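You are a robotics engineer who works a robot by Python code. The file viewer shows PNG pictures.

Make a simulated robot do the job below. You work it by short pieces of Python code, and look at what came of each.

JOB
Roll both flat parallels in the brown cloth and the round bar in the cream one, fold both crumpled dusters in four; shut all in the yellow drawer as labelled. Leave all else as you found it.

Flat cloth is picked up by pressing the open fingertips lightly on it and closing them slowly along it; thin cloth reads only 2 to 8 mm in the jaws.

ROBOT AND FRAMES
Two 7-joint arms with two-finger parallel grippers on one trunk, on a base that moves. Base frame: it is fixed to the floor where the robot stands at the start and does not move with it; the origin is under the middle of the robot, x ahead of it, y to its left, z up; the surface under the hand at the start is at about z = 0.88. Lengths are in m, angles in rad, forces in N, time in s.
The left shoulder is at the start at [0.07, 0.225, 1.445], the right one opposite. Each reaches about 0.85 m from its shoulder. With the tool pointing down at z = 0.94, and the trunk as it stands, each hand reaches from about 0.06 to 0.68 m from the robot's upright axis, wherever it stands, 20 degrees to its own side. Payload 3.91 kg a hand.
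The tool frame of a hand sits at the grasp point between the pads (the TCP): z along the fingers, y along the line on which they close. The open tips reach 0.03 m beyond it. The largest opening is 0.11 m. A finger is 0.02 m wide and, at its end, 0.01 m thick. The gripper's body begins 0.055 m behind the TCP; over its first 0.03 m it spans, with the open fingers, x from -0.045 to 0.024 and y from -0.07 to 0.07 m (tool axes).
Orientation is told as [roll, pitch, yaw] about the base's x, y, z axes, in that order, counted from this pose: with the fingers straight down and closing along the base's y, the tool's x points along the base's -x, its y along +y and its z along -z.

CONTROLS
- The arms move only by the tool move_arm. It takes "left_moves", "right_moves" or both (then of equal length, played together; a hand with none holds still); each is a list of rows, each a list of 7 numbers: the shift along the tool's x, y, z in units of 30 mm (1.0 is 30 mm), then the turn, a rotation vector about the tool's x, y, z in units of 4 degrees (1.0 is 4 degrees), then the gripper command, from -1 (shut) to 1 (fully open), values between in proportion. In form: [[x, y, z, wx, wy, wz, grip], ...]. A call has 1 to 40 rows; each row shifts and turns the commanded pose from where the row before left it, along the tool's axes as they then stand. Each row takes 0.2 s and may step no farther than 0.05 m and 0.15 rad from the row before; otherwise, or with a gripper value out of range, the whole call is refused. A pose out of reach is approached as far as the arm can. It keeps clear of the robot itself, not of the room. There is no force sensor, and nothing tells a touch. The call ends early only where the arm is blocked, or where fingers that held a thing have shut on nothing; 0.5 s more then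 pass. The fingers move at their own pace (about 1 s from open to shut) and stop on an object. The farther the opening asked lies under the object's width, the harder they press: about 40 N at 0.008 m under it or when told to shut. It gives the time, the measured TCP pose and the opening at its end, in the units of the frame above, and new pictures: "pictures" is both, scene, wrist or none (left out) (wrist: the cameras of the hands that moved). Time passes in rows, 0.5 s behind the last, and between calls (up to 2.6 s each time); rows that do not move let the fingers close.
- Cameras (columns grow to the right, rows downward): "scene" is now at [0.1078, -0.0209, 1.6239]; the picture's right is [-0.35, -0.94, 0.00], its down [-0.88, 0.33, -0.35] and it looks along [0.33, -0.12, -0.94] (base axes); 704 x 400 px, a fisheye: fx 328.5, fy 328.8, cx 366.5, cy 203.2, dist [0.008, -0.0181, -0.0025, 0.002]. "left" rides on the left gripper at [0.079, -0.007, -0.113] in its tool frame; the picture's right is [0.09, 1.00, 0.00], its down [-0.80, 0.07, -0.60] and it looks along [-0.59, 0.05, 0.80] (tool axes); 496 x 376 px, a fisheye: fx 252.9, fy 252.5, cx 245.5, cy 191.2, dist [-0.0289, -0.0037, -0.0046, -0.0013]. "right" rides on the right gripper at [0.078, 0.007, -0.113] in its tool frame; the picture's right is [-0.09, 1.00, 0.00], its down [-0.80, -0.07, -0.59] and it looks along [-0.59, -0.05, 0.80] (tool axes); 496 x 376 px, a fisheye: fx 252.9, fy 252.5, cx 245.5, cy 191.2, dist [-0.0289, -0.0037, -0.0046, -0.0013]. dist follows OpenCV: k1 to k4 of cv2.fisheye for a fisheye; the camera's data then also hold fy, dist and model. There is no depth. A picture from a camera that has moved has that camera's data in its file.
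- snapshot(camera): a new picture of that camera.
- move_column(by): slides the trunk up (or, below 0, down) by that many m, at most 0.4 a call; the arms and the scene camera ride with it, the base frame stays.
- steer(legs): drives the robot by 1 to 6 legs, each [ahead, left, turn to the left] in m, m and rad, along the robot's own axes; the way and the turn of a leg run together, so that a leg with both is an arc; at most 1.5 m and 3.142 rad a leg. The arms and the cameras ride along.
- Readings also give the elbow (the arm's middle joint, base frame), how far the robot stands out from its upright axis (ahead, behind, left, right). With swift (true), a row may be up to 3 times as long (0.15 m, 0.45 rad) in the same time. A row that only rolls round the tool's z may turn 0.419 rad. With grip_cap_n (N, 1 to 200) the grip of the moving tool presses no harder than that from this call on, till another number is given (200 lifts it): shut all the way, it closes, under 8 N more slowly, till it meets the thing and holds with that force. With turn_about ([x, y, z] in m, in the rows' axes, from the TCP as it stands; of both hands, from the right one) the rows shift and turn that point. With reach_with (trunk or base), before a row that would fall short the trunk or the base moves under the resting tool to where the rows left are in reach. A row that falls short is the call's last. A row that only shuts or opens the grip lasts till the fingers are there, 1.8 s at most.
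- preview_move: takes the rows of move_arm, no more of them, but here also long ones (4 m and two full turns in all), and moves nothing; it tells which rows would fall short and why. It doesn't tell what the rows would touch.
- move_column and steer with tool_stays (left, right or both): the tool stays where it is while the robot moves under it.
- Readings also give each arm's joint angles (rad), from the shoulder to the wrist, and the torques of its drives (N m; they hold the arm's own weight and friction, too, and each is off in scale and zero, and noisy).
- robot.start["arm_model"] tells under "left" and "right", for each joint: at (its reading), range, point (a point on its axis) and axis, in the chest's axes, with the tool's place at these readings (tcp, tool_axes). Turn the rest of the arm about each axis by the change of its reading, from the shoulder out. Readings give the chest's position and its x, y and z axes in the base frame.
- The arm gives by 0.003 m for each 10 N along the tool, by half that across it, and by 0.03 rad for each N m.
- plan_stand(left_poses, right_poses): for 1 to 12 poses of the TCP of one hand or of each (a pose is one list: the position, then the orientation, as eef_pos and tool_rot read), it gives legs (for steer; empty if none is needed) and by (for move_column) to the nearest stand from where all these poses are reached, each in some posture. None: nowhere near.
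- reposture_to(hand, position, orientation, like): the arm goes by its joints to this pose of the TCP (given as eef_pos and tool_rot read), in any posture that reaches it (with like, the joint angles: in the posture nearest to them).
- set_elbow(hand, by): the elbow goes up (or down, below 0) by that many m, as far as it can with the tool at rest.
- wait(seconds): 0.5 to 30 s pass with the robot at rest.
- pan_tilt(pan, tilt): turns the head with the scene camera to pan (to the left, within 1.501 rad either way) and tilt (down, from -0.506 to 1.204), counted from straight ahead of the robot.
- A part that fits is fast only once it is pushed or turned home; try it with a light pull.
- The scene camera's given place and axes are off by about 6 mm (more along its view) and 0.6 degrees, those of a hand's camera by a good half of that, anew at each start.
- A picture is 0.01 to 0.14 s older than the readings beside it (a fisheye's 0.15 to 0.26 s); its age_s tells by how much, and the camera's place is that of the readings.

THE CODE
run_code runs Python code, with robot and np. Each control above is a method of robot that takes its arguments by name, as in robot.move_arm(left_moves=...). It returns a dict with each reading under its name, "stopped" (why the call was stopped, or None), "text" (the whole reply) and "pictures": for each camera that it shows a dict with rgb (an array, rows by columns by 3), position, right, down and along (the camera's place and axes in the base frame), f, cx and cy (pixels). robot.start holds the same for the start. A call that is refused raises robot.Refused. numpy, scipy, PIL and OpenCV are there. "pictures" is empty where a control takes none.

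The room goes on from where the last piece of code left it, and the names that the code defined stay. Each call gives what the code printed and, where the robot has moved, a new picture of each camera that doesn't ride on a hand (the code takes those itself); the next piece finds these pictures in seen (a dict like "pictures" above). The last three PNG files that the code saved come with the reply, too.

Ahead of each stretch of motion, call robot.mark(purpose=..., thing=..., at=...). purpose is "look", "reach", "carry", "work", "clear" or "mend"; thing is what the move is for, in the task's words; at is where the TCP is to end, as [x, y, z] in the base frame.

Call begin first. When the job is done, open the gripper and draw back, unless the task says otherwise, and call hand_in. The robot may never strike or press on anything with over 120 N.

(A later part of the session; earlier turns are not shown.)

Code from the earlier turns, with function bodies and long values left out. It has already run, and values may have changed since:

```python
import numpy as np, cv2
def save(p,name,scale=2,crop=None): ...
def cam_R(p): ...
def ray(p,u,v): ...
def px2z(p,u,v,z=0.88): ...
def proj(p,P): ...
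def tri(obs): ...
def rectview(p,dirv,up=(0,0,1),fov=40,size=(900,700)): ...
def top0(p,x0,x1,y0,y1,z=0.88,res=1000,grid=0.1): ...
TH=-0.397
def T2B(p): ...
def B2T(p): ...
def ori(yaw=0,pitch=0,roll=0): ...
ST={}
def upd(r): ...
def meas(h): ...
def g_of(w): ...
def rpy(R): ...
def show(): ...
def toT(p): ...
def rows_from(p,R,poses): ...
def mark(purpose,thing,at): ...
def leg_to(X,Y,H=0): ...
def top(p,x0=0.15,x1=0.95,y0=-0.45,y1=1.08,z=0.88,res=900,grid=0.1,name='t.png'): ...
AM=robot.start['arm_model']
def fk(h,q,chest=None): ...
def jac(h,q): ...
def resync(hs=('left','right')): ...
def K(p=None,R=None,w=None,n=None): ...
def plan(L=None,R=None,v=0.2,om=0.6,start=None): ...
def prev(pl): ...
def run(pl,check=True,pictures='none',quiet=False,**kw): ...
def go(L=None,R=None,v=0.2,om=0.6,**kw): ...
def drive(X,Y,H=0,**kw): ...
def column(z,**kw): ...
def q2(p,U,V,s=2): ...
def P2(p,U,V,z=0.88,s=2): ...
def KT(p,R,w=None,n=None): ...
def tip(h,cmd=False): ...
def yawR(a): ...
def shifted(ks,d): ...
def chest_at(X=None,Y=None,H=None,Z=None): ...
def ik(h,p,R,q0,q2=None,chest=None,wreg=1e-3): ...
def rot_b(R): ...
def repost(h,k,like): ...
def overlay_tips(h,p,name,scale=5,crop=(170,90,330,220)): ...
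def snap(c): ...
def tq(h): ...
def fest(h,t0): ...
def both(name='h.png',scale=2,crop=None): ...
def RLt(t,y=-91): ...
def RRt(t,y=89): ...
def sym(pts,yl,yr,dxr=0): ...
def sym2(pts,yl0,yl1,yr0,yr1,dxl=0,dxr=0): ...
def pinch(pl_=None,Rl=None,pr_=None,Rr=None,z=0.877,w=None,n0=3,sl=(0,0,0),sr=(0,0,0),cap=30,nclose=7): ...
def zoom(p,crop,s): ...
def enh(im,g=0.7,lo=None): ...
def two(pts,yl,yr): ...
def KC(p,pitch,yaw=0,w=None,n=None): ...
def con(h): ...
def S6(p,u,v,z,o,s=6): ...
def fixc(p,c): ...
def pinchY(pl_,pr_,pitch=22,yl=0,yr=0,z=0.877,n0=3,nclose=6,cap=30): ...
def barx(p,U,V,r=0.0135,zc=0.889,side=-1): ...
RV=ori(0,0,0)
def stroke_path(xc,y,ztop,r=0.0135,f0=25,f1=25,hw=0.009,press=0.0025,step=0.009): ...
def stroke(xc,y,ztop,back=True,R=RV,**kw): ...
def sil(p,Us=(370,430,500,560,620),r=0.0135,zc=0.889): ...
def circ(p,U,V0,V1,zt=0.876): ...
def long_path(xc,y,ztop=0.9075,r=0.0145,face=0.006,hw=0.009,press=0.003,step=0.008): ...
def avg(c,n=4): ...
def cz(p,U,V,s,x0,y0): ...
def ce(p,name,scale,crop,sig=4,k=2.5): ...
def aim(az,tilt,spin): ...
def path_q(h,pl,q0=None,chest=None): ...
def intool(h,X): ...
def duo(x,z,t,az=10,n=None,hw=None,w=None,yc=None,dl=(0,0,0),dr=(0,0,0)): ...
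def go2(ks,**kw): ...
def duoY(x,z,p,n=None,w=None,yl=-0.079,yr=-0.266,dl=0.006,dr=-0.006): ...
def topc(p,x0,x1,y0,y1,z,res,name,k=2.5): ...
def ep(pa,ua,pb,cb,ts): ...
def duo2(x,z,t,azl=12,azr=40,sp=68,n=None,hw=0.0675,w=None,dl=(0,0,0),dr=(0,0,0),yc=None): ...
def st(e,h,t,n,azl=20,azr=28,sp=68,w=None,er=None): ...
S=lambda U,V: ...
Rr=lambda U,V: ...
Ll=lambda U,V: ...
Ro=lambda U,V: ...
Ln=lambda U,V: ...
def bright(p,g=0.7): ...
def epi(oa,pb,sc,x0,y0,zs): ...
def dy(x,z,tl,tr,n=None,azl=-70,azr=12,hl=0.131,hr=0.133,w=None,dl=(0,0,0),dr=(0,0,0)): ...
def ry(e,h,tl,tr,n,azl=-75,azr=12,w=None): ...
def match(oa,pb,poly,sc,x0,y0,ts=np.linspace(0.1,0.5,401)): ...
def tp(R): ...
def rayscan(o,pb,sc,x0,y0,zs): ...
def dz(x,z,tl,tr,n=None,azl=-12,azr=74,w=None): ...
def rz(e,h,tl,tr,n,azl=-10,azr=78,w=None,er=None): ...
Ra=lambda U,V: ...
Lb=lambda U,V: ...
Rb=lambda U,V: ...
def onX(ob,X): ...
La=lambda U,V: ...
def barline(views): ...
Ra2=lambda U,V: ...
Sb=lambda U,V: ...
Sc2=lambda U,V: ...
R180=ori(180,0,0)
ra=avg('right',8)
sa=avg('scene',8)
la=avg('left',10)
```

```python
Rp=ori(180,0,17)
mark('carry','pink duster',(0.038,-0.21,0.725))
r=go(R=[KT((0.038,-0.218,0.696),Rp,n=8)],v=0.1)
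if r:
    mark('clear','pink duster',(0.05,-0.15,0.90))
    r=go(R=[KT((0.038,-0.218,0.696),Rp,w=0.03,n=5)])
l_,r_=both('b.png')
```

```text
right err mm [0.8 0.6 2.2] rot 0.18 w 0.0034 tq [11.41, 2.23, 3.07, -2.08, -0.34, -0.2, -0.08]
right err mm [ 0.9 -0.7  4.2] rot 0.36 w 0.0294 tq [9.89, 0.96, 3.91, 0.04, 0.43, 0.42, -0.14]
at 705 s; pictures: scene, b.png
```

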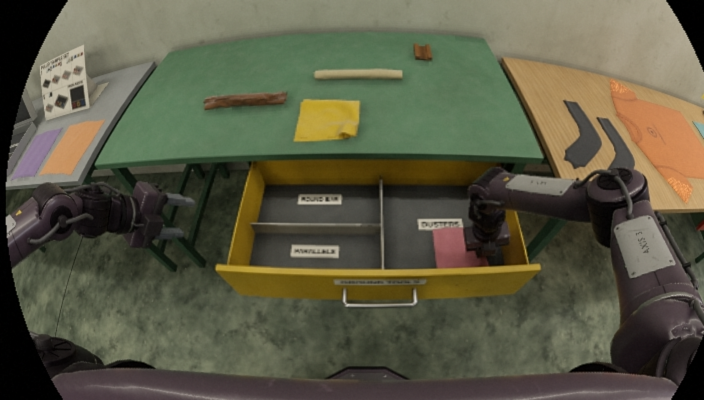

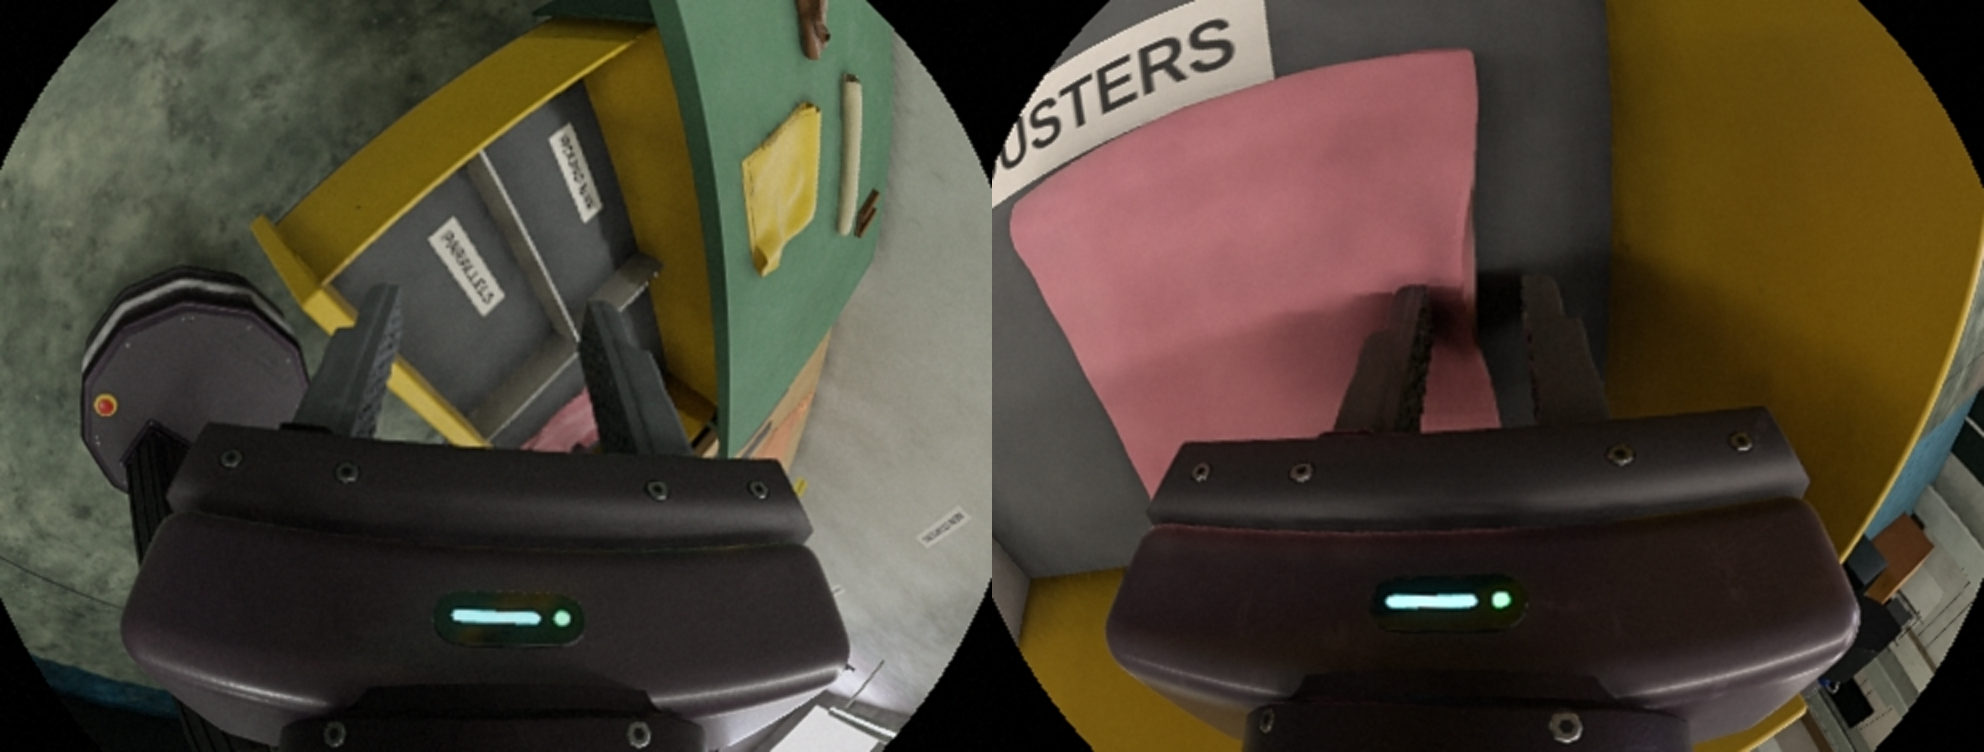

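```python
mark('clear','pink duster',(0.03,-0.13,0.90))
r=go(R=[KT((0.038,-0.216,0.715),Rp,n=2),KT((0.03,-0.12,0.87),R180,w=0.05)],v=0.15)
l_,r_=both('b.png'); ra=avg('right',8); topc(ra,-0.08,0.18,-0.28,0.09,0.691,2600,'t.png',k=2.5)
sa=avg('scene',8); ce(sa,'s.png',8,(280,85,380,155),k=1.8)
```

```text
right err mm [-0.4  0.2  0.1] rot 0.12 w 0.0502 tq [13.23, 1.03, 8.98, -0.65, -0.02, 0.09, -0.09]
at 707 s; pictures: scene, b.png, t.png, s.png
```

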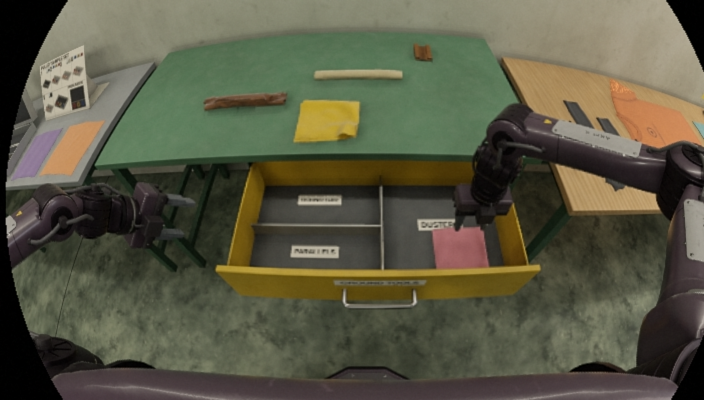

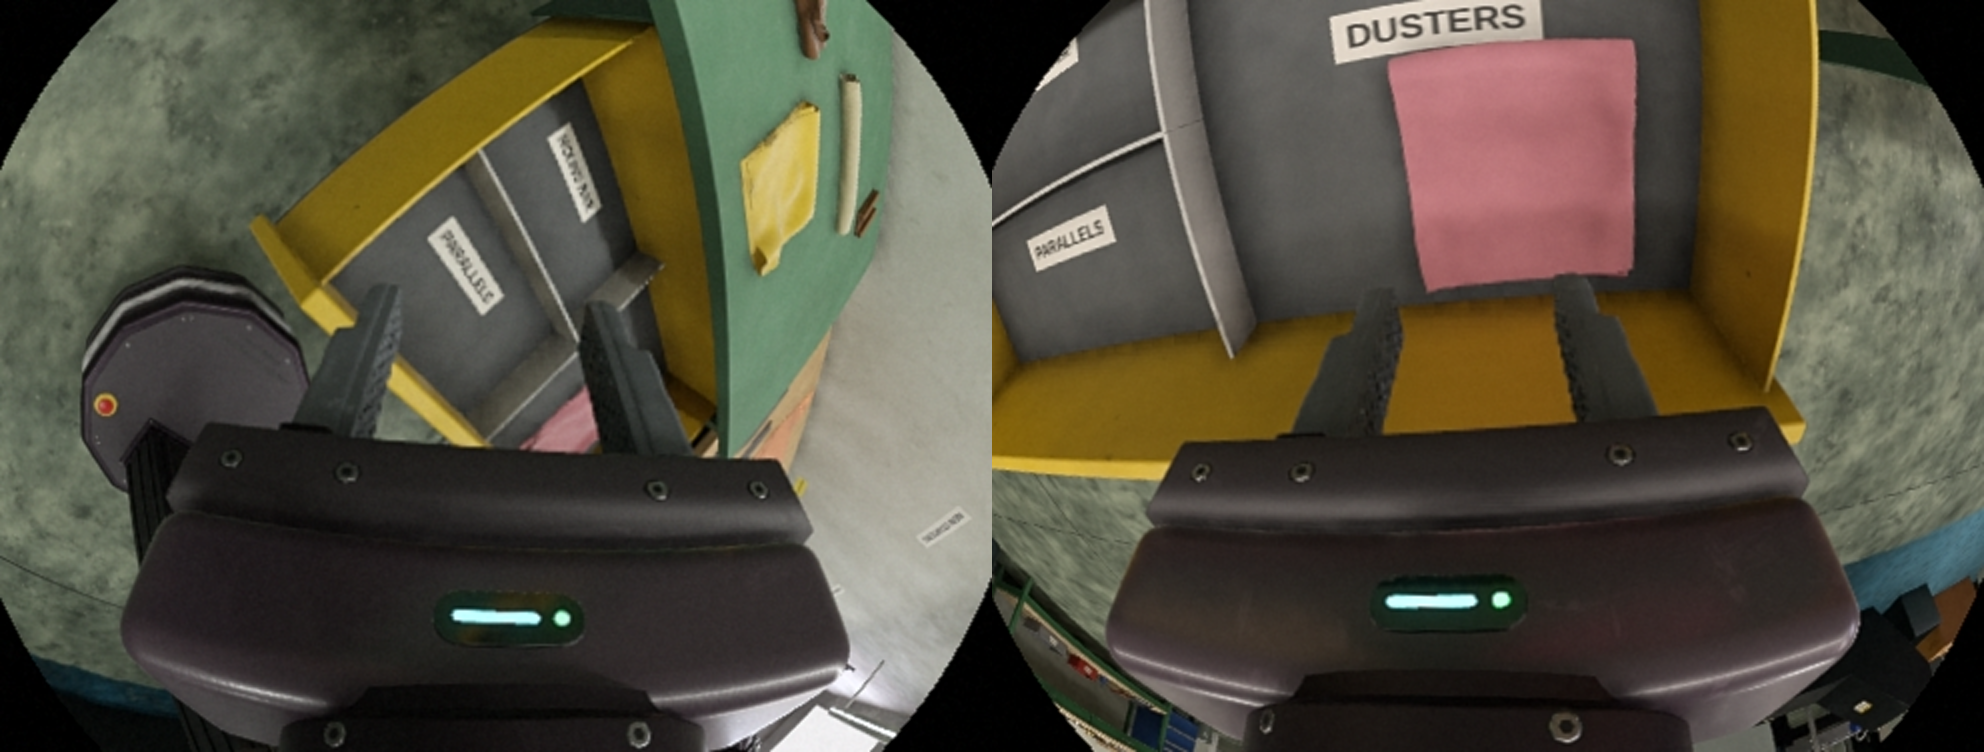

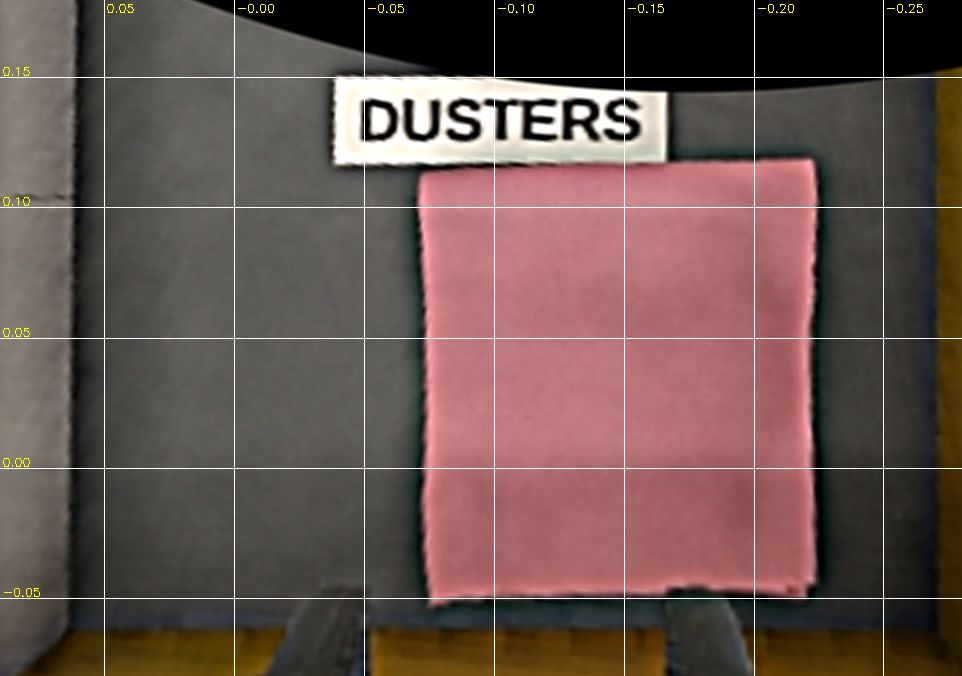

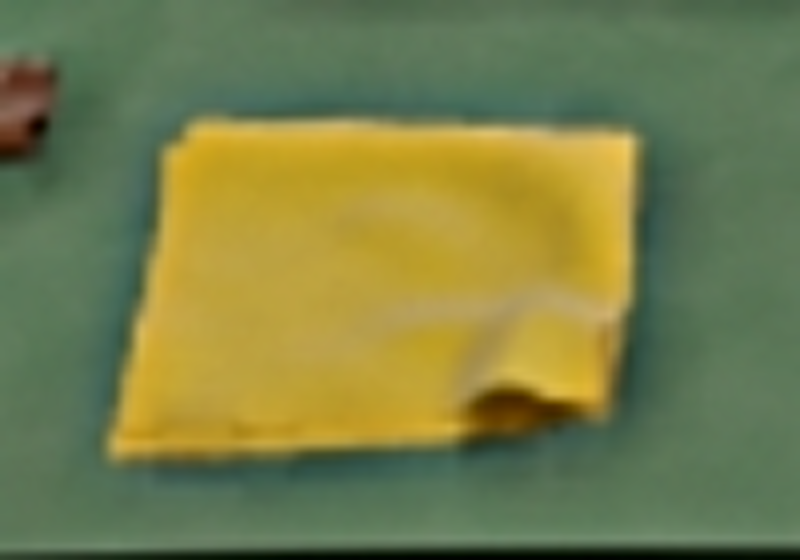

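```python
print(B2T(ST['chest position']),TH)
print(np.round(AM['right']['range'],2)); print(np.round(AM['left']['range'],2))
def test(h,ks,ch,q0):
    q=np.array(q0,float)
    for k in ks:
        q,e=ik(h,k['p'],k['R'],q,chest=ch,wreg=0.005); _,_,pts,_=fk(h,q,ch)
        print(h,np.round(k['p'],3),np.round(q,2),round(e,3),'elb',np.round(pts[3],2),'wr',np.round(pts[5],2))
    return q
RV8=ori(0,-8,0); print(RV8[:,2],RV8[:,0])
for Z in (1.294,1.38):
    ch=chest_at(-0.11,0.30,0,Z); print('Z',Z)
    test('right',[KT((0.30,0.15,0.98),RRt(0)),KT((0.415,0.215,0.88),RRt(-5)),KT((0.33,0.215,1.03),RRt(0)),KT((0.187,0.17,0.9),RRt(0)),KT((0.187,0.115,0.84),RV),KT((0.168,-0.02,0.765),RV8),KT((0.168,-0.10,0.70),RV8),KT((0.3,0.1,0.98),RRt(0)),KT((0.572,0.1425,0.885),RRt(12))],ch,ST['right_joint angles'])
    test('left',[KT((0.3,0.5,0.98),RLt(0)),KT((0.464,0.492,0.882),RLt(0))],ch,ST['left_joint angles'])
def stand(L=None,R=None):
    kw={}
    if L: kw['left_poses']=[[float(a) for a in T2B(k['p'])]+rot_b(k['R']) for k in L]
    if R: kw['right_poses']=[[float(a) for a in T2B(k['p'])]+rot_b(k['R']) for k in R]
    return robot.plan_stand(**kw)['text']
print(stand([KT((0.464,0.492,0.882),RLt(0))],[KT((0.415,0.215,0.88),RRt(-5)),KT((0.187,0.115,0.84),RV),KT((0.168,-0.10,0.70),RV8),KT((0.572,0.1425,0.885),RRt(12))]))
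```

```text
[-0.45287811  0.10799222  1.2977    ] -0.397
[[-1.15  2.97]
 [-0.4   2.57]
 [-2.57  2.57]
 [ 0.03  2.51]
 [-1.47  1.47]
 [-2.01  2.01]
 [-3.    3.  ]]
[[-1.15  2.97]
 [-0.4   2.57]
 [-2.57  2.57]
 [ 0.03  2.51]
 [-1.47  1.47]
 [-2.01  2.01]
 [-3.    3.  ]]
[ 0.1391731   0.         -0.99026807] [-0.99026807  0.         -0.1391731 ]
Z 1.294
right [0.3  0.15 1.01] [ 1.62  0.74 -1.7   1.99 -1.47 -0.    1.26] 0.0 elb [ 0.19 -0.11  1.3 ] wr [0.3  0.15 1.2 ]
right [0.418 0.215 0.91 ] [ 1.48  0.25 -1.87  1.15 -1.3   0.12  0.93] 0.0 elb [0.25 0.02 1.26] wr [0.43 0.21 1.1 ]
right [0.33  0.215 1.06 ] [ 1.79  0.5  -1.73  1.83 -1.47  0.17  1.34] 0.0 elb [ 0.22 -0.05  1.35] wr [0.33 0.22 1.25]
right [0.187 0.17  0.93 ] [ 1.53  0.7  -1.94  2.26 -1.27 -0.27  1.54] 0.0 elb [ 0.2  -0.1   1.28] wr [0.19 0.17 1.12]
right [0.187 0.115 0.87 ] [ 1.31  0.92 -1.93  2.16 -1.17 -0.44  2.76] 0.0 elb [ 0.15 -0.15  1.24] wr [0.19 0.12 1.06]
right [ 0.164 -0.02   0.795] [ 1.17  1.36 -2.15  2.06 -0.55 -0.54  2.  ] 0.0 elb [ 0.02 -0.21  1.25] wr [ 0.14 -0.02  0.98]
right [ 0.164 -0.1    0.73 ] [ 1.06  1.32 -2.21  1.75 -0.31 -0.32  1.83] 0.0 elb [ 0.03 -0.21  1.24] wr [ 0.14 -0.1   0.92]
right [0.3  0.1  1.01] [ 1.88  0.85 -2.01  2.05 -1.29  0.09  1.18] 0.0 elb [ 0.16 -0.14  1.35] wr [0.3 0.1 1.2]
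right [0.566 0.143 0.914] [ 1.57  0.13 -2.29  0.76 -0.88  0.35  0.85] 0.0 elb [0.26 0.05 1.28] wr [0.53 0.14 1.1 ]
left [0.3  0.5  1.01] [ 1.64  0.89 -1.72  2.02 -1.47 -0.    1.11] 0.0 elb [0.16 0.75 1.3 ] wr [0.3 0.5 1.2]
left [0.464 0.492 0.912] [ 1.51  0.44 -1.9   1.12 -1.22  0.1   0.69] 0.0 elb [0.24 0.64 1.27] wr [0.46 0.49 1.1 ]
Z 1.38
right [0.3  0.15 1.01] [ 1.41  0.71 -1.74  1.88 -1.34 -0.19  1.17] 0.0 elb [ 0.19 -0.11  1.34] wr [0.3  0.15 1.2 ]
right [0.418 0.215 0.91 ] [ 1.3   0.16 -1.89  0.92 -1.19  0.07  0.82] 0.0 elb [0.24 0.05 1.3 ] wr [0.43 0.21 1.1 ]
right [0.33  0.215 1.06 ] [ 1.54  0.49 -1.72  1.75 -1.41 -0.05  1.28] 0.0 elb [ 0.23 -0.05  1.37] wr [0.33 0.22 1.25]
right [0.187 0.17  0.93 ] [ 1.27  0.68 -1.96  2.05 -1.15 -0.47  1.33] 0.0 elb [ 0.19 -0.1   1.3 ] wr [0.19 0.17 1.12]
right [0.187 0.115 0.87 ] [ 0.99  0.87 -1.82  1.92 -1.   -0.57  2.5 ] 0.0 elb [ 0.13 -0.14  1.26] wr [0.19 0.12 1.06]
right [ 0.164 -0.02   0.795] [ 0.87  1.16 -2.03  1.78 -0.35 -0.5   1.93] 0.0 elb [ 0.06 -0.19  1.29] wr [ 0.14 -0.02  0.98]
right [ 0.164 -0.1    0.73 ] [ 0.76  1.07 -2.07  1.42 -0.18 -0.25  1.85] 0.0 elb [ 0.06 -0.18  1.26] wr [ 0.14 -0.1   0.92]
right [0.3  0.1  1.01] [ 1.62  0.82 -2.    1.93 -1.19 -0.1   1.1 ] 0.0 elb [ 0.17 -0.13  1.38] wr [0.3 0.1 1.2]
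right [0.566 0.143 0.914] [ 1.35 -0.03 -2.53  0.46 -0.65  0.5   0.98] 0.0 elb [0.25 0.1  1.3 ] wr [0.53 0.14 1.1 ]
left [0.3  0.5  1.01] [ 1.2   0.87 -1.47  1.88 -1.47 -0.28  0.97] 0.0 elb [0.15 0.74 1.31] wr [0.3 0.5 1.2]
left [0.464 0.492 0.912] [ 1.23  0.36 -1.67  0.84 -1.2  -0.1   0.46] 0.0 elb [0.23 0.61 1.28] wr [0.46 0.49 1.1 ]
legs: [[0.375, 0.225, 0.0]]
by: -0.1
at 707 s; pictures: scene
```

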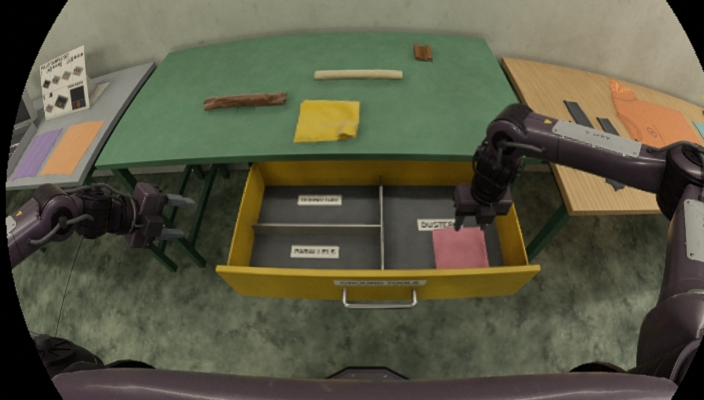

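```python
mark('reach','yellow duster',(0.36,0.17,1.01))
r=go(L=[KT((0.03,0.307,0.99),RLt(0),w=0.06)],R=[KT((0.011,-0.023,0.98),RRt(0),w=0.034)],v=0.2,om=0.7)
if r:
    r=drive(-0.11,0.30); show(); print(tip('left'),tip('right'),ST['stands out'])
    l_,r_=both('b.png')
```

```text
left err mm [-0.4 -0.3  0.2] rot 0.36 w 0.0598 tq [15.81, -0.7, 7.67, -0.37, 0.07, -0.05, 0.01]
right err mm [ 0.2 -0.6  0.7] rot 0.18 w 0.0351 tq [12.55, 0.29, 8.41, -3.29, 0.08, 0.0, -0.16]
stopped None
left [0.3754 0.5024 1.0198] rpy [ -0.3   0.2 -90.6] w 0.0598 q [1.688, 0.752, -1.752, 1.73, -1.461, 0.065, 0.955] elb [0.19 0.72 1.32]
right [0.3583 0.1724 1.01  ] rpy [-0.   0.1 89.3] w 0.0351 q [1.862, 0.56, -2.005, 1.808, -1.246, 0.169, 1.243] elb [ 0.22 -0.07  1.36]
t 713.2 robot [-0.112  0.299] 0.007 chest z 1.2945 stopped None
[0.37528057 0.50252987 0.98980051] [0.35828849 0.17238569 0.98000006] [0.54, 0.26, 0.49, 0.44]
at 713 s; pictures: scene, b.png
```

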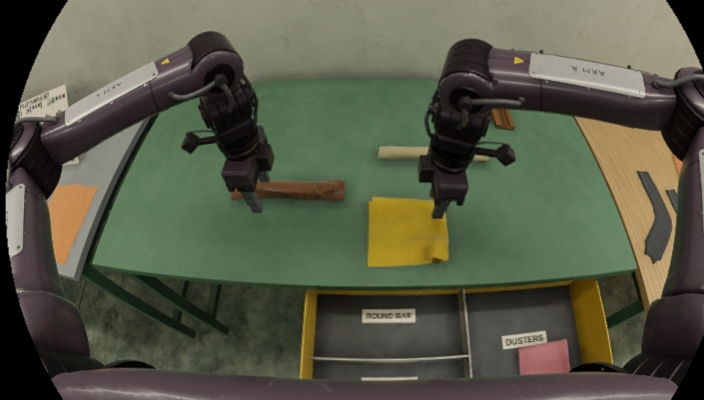

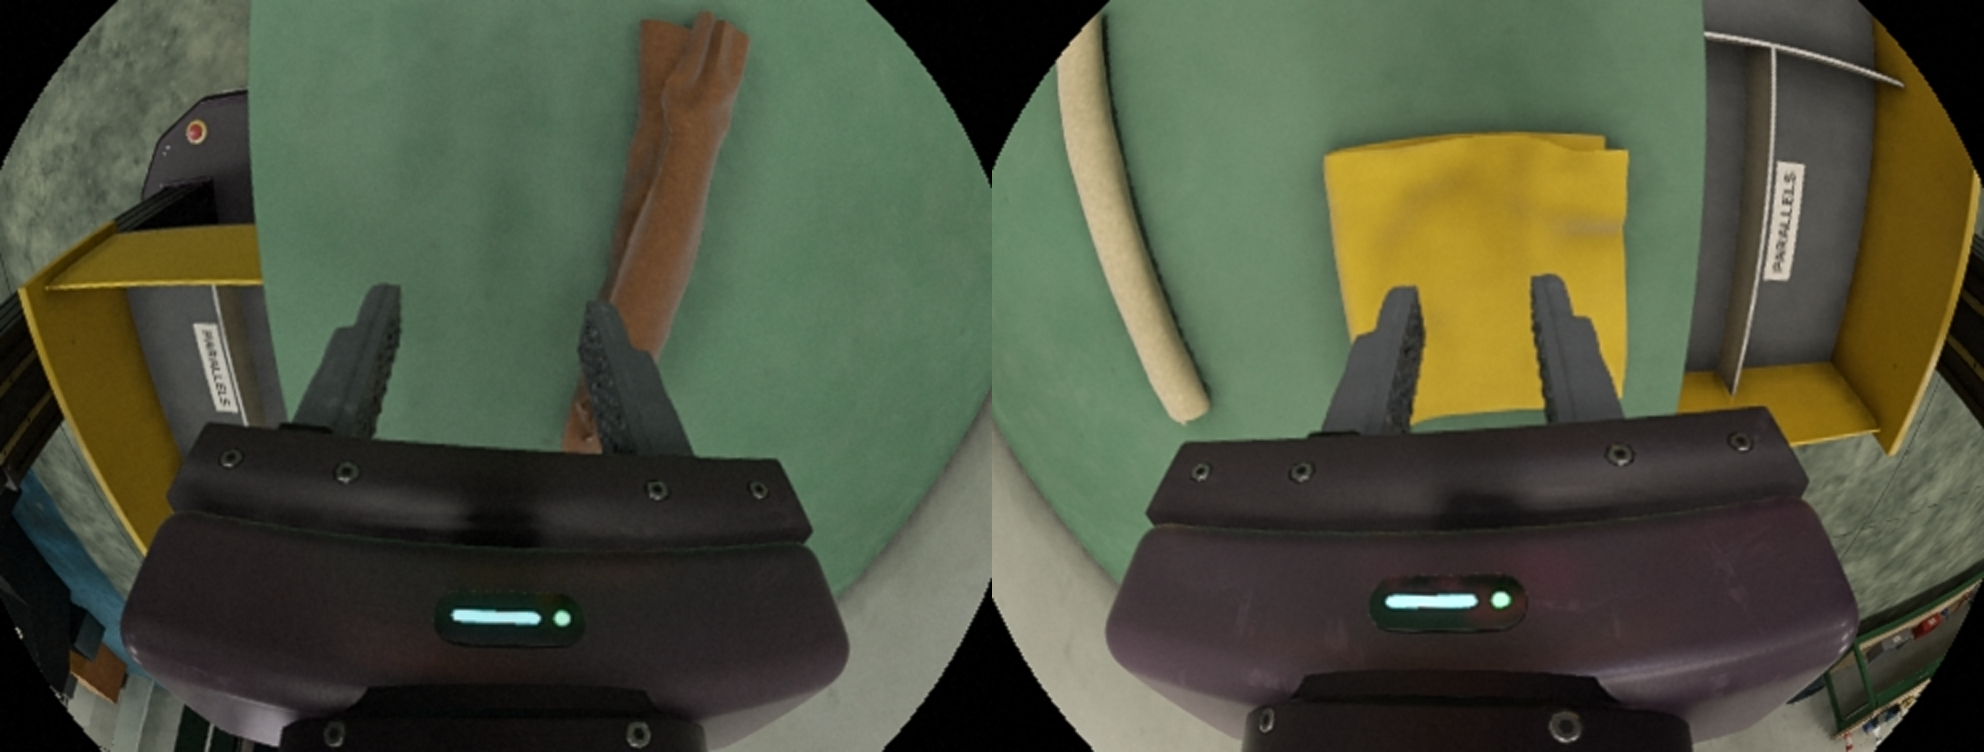

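```python
ra=avg('right',8); la=avg('left',8); sa=avg('scene',8)
topc(ra,0.25,0.47,0.09,0.33,0.884,3600,'t.png',k=2.5)
topc(sa,0.25,0.47,0.09,0.33,0.884,3600,'s.png',k=2.0)
topc(la,0.38,0.54,0.33,0.66,0.89,3200,'l.png',k=2.0)
```

```text
at 713 s; pictures: t.png, s.png, l.png
```

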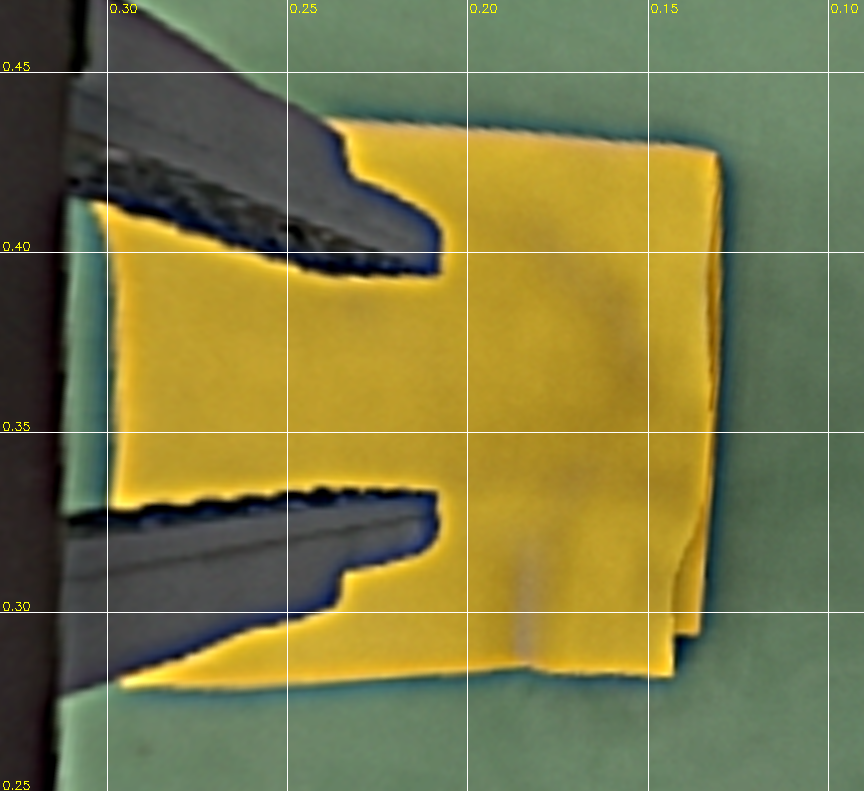

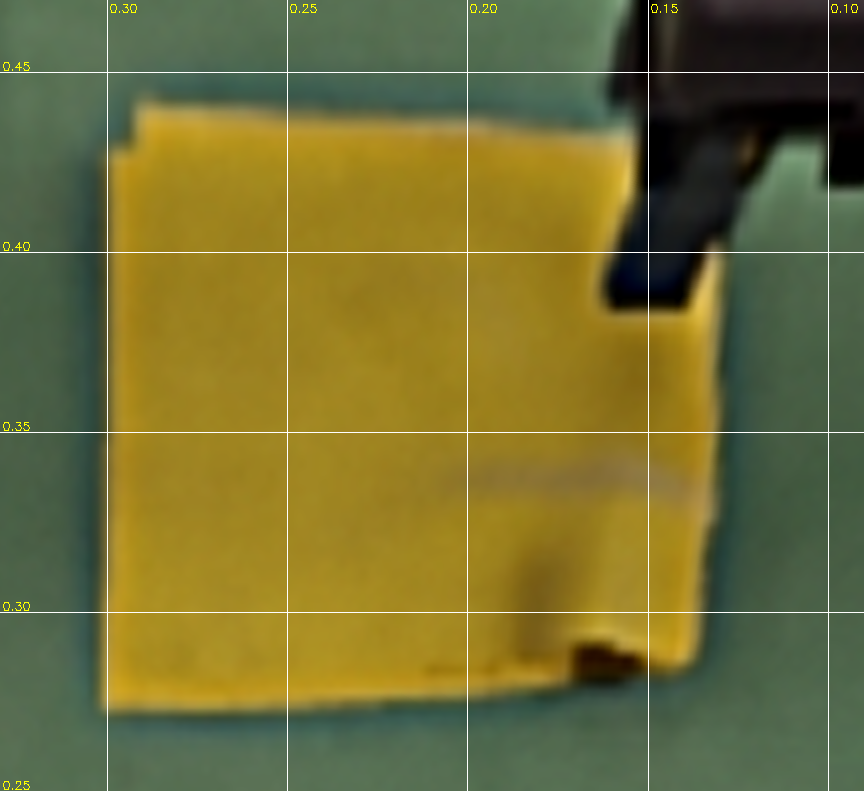

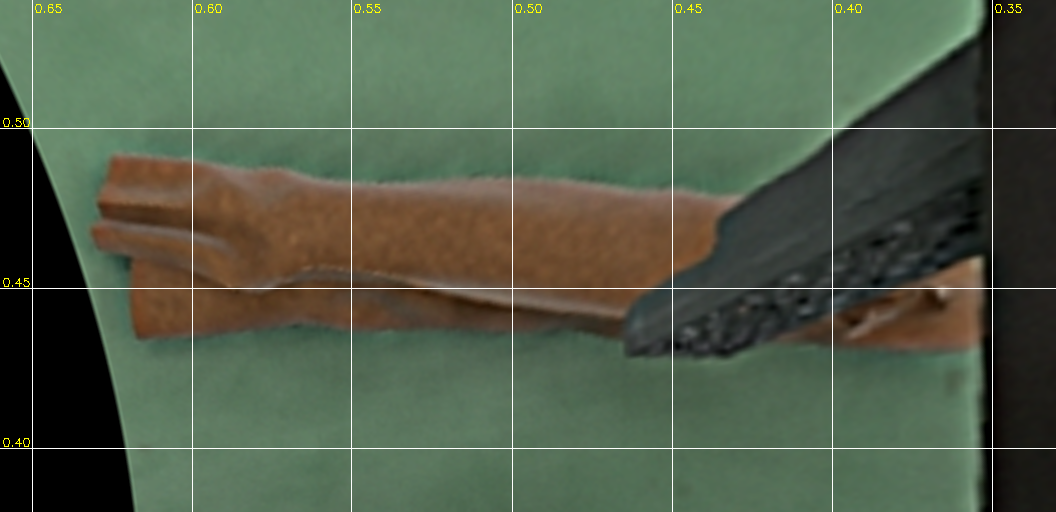

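```python
Ry=RRt(-5,85); nY=np.array([np.cos(np.radians(-5)),np.sin(np.radians(-5)),0])
FY=np.array([0.435,0.215,0.880]); cY=FY-0.015*nY
mark('reach','yellow duster',cY+[0,0,0.03])
r=go(R=[KT(cY+[-0.005,-0.005,0.04],Ry,w=0.038),KT(cY+[0,0,0.016],Ry,n=3)],v=0.15)
ra=avg('right',6); save(ra,'r.png',3,(80,0,420,240)); topc(ra,0.36,0.47,0.12,0.31,0.884,4500,'t.png',k=2.0)
```

```text
right err mm [-1.6  0.8  0.9] rot 0.2 w 0.0382 tq [15.34, 1.25, 7.85, -2.62, -0.08, 0.07, -0.09]
at 716 s; pictures: scene, r.png, t.png
```

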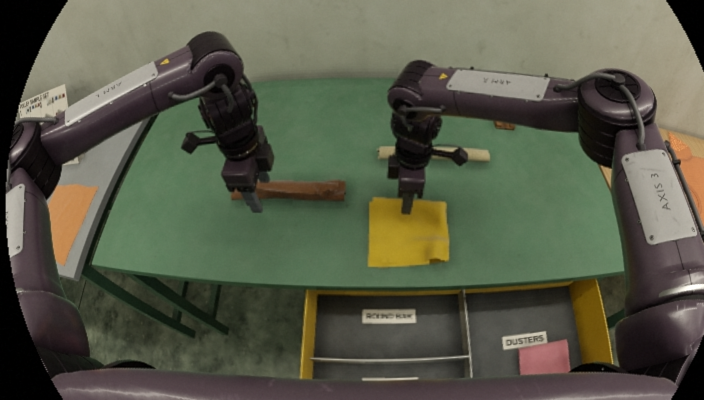

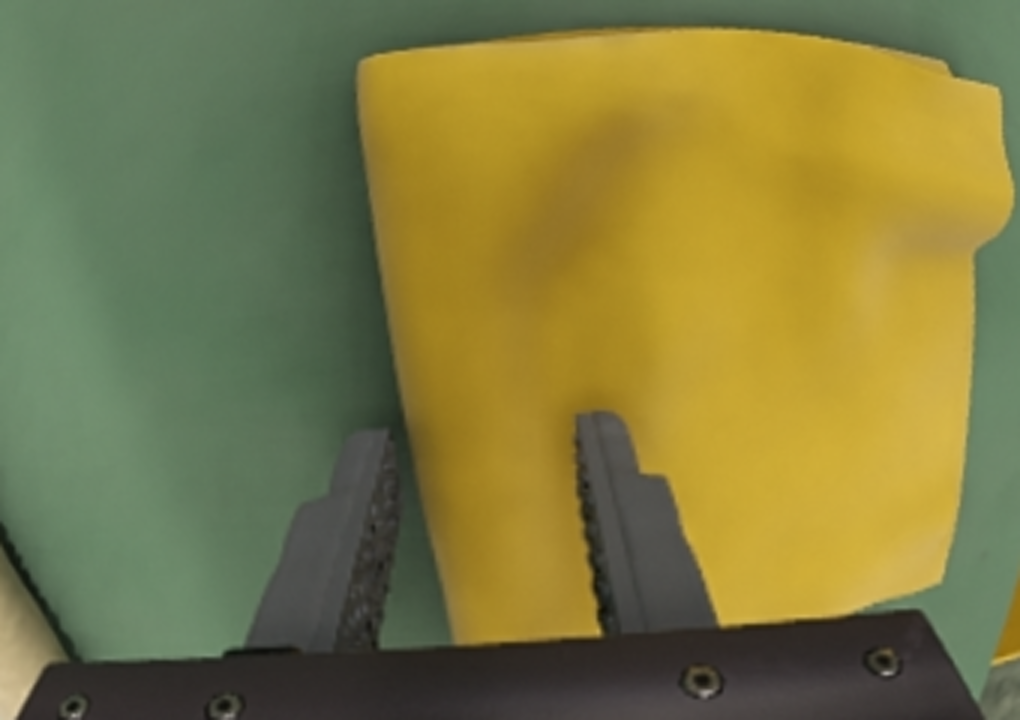

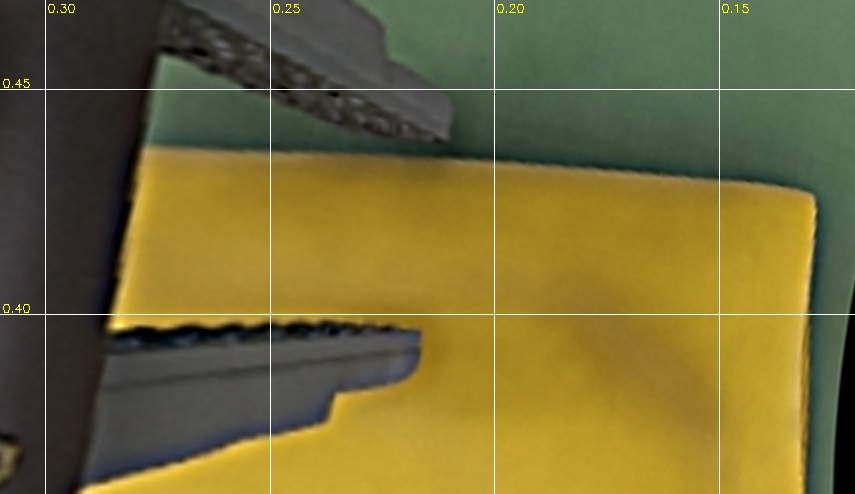

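```python
cY=cY+0.0015*nY
r=go(R=[KT(cY,Ry,n=4)])
r=go(R=[KT(cY-0.0135*nY,Ry,w=0.0,n=9),K(n=2)],grip_cap_n=40)
ra=avg('right',6); save(ra,'r.png',3,(80,0,420,240))
```

```text
right err mm [-1.2  0.1  2.6] rot 0.23 w 0.038 tq [13.44, -0.16, 6.48, -2.93, 0.38, 0.02, -0.15]
right err mm [0.9 0.  3.6] rot 0.36 w 0.0047 tq [14.3, -0.03, 7.25, -2.68, -0.07, 0.24, -0.08]
OFF stopped in row 8 (right hand): the held thing left the tool; the commanded pose is now the measured one
at 720 s; pictures: scene, r.png
```

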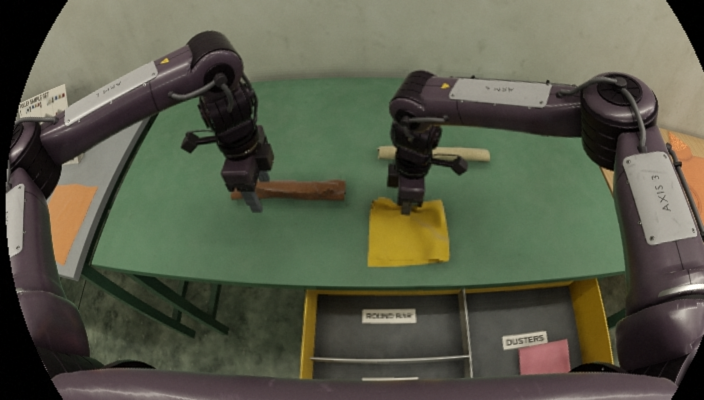

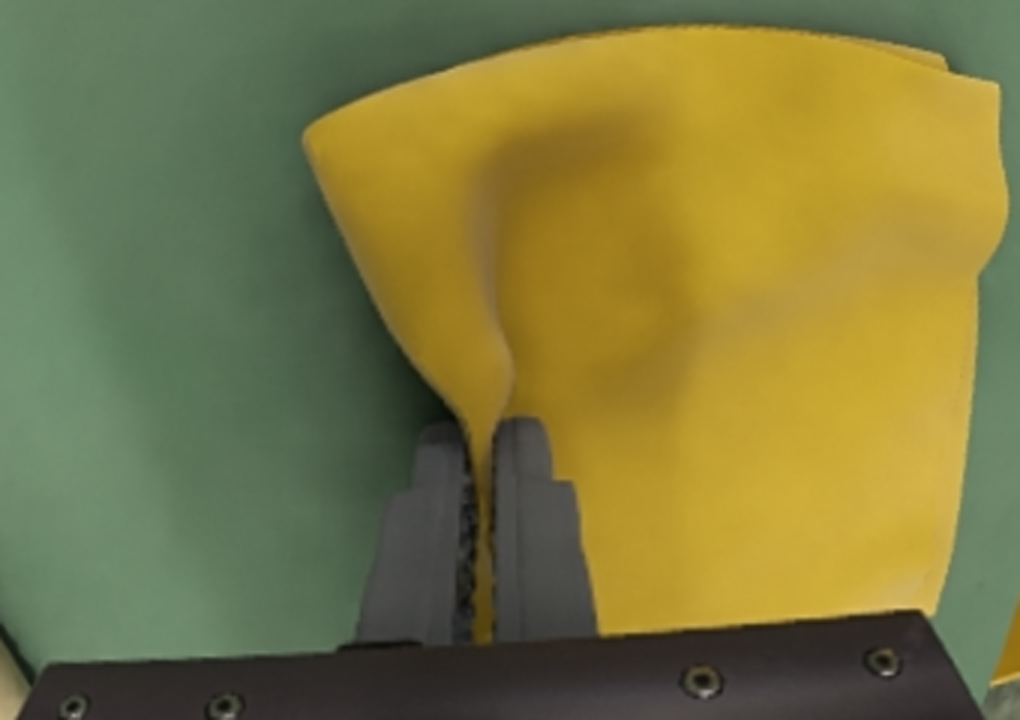

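```python
r=go(R=[K(w=0.0,n=3)],grip_cap_n=40)
if r and ST['right_width']>0.0025:
    mark('carry','yellow duster',(0.187,0.17,0.93))
    p=tip('right')
    r=go(R=[KT(p+[-0.006,0,0.035],RRt(-3,85),n=5)])
ra=avg('right',6); save(ra,'r.png',3,(80,0,420,240)); sa=avg('scene',6); ce(sa,'s.png',9,(350,170,470,280),k=1.7)
```

```text
right err mm [-0.4  0.1 -0.1] rot 0.06 w 0.0031 tq [13.89, -0.64, 7.41, -2.52, 0.19, 0.2, -0.12]
right err mm [-0.6 -0.3 -1.1] rot 0.45 w 0.0031 tq [15.0, 1.48, 8.1, -2.69, -0.06, 0.16, -0.13]
at 722 s; pictures: scene, r.png, s.png
```

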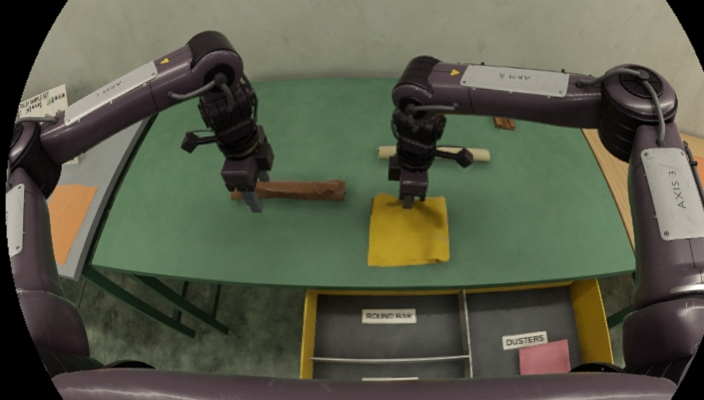

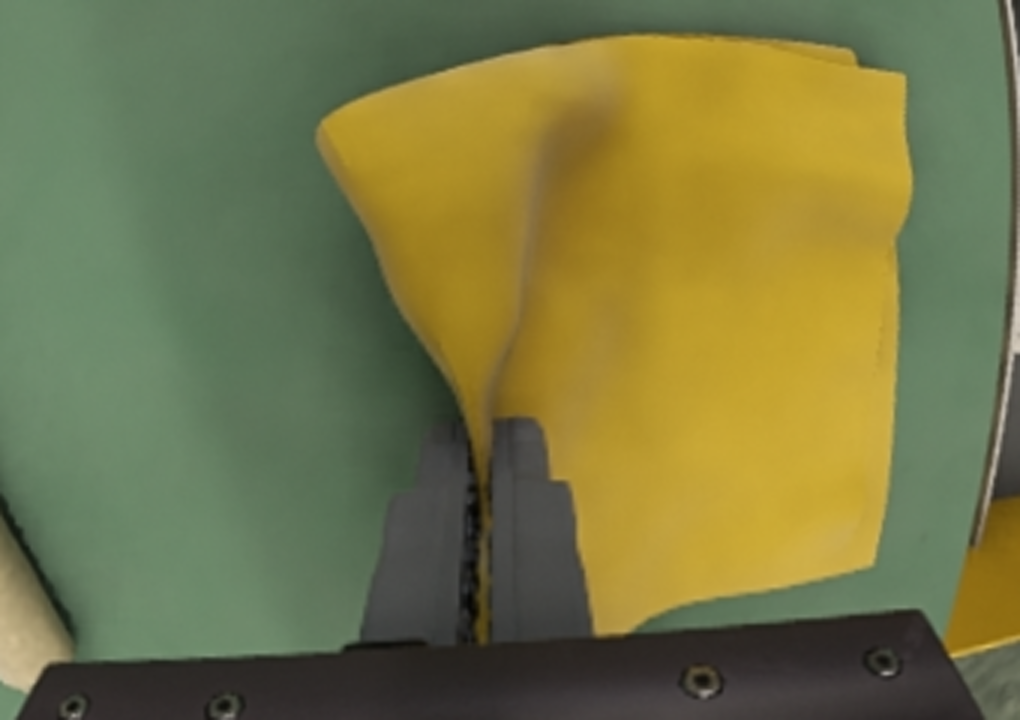

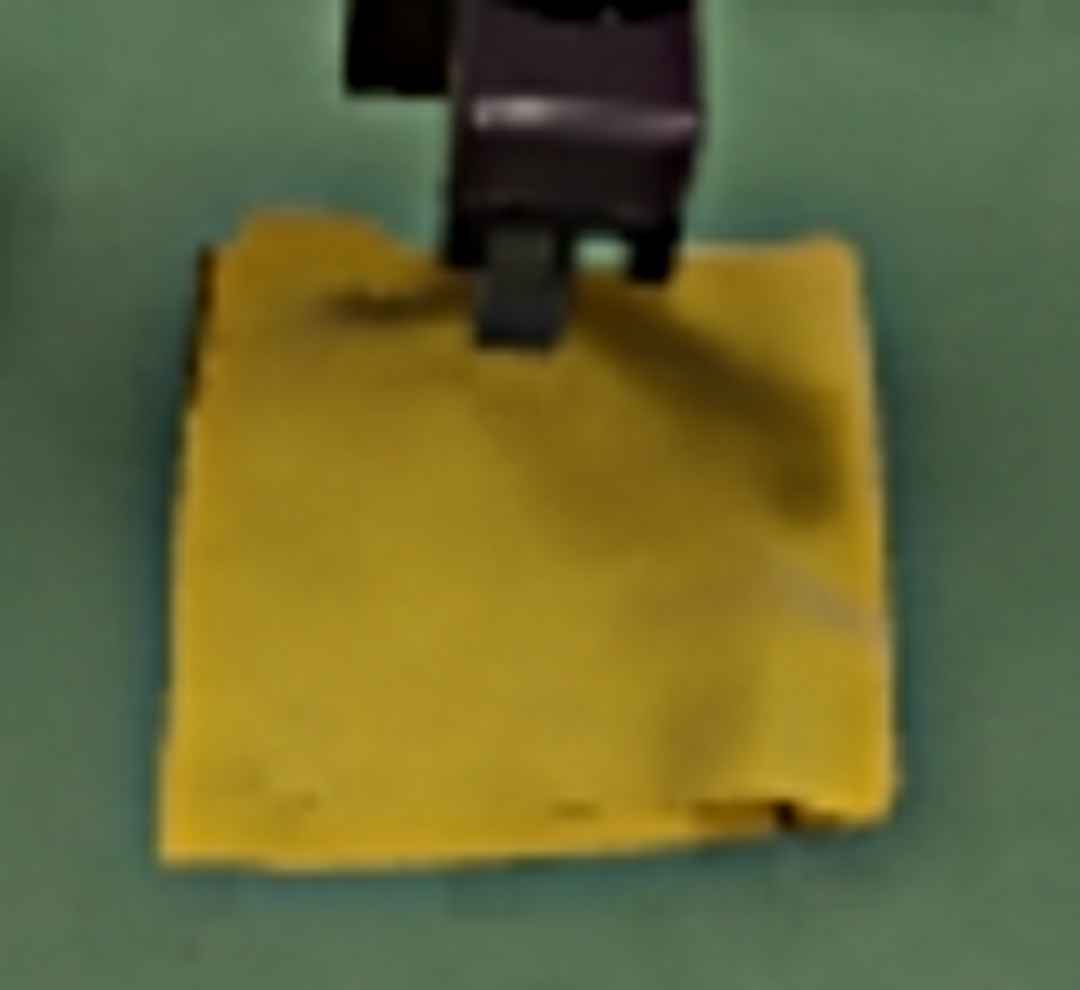

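```python
r=go(R=[KT((0.375,0.215,0.97),RRt(0,85),n=5),KT((0.30,0.21,1.035),RRt(0,85),n=6),KT((0.17,0.19,1.03),RRt(0,85),n=7)],v=0.15)
l_,r_=both('b.png'); sa=avg('scene',6); ce(sa,'s.png',7,(350,200,500,370),k=1.7)
```

```text
right err mm [-1.2  0.1 -1.4] rot 0.12 w 0.0031 tq [8.33, -0.07, 6.15, -3.44, 0.08, 0.04, -0.13]
at 729 s; pictures: scene, b.png, s.png
```

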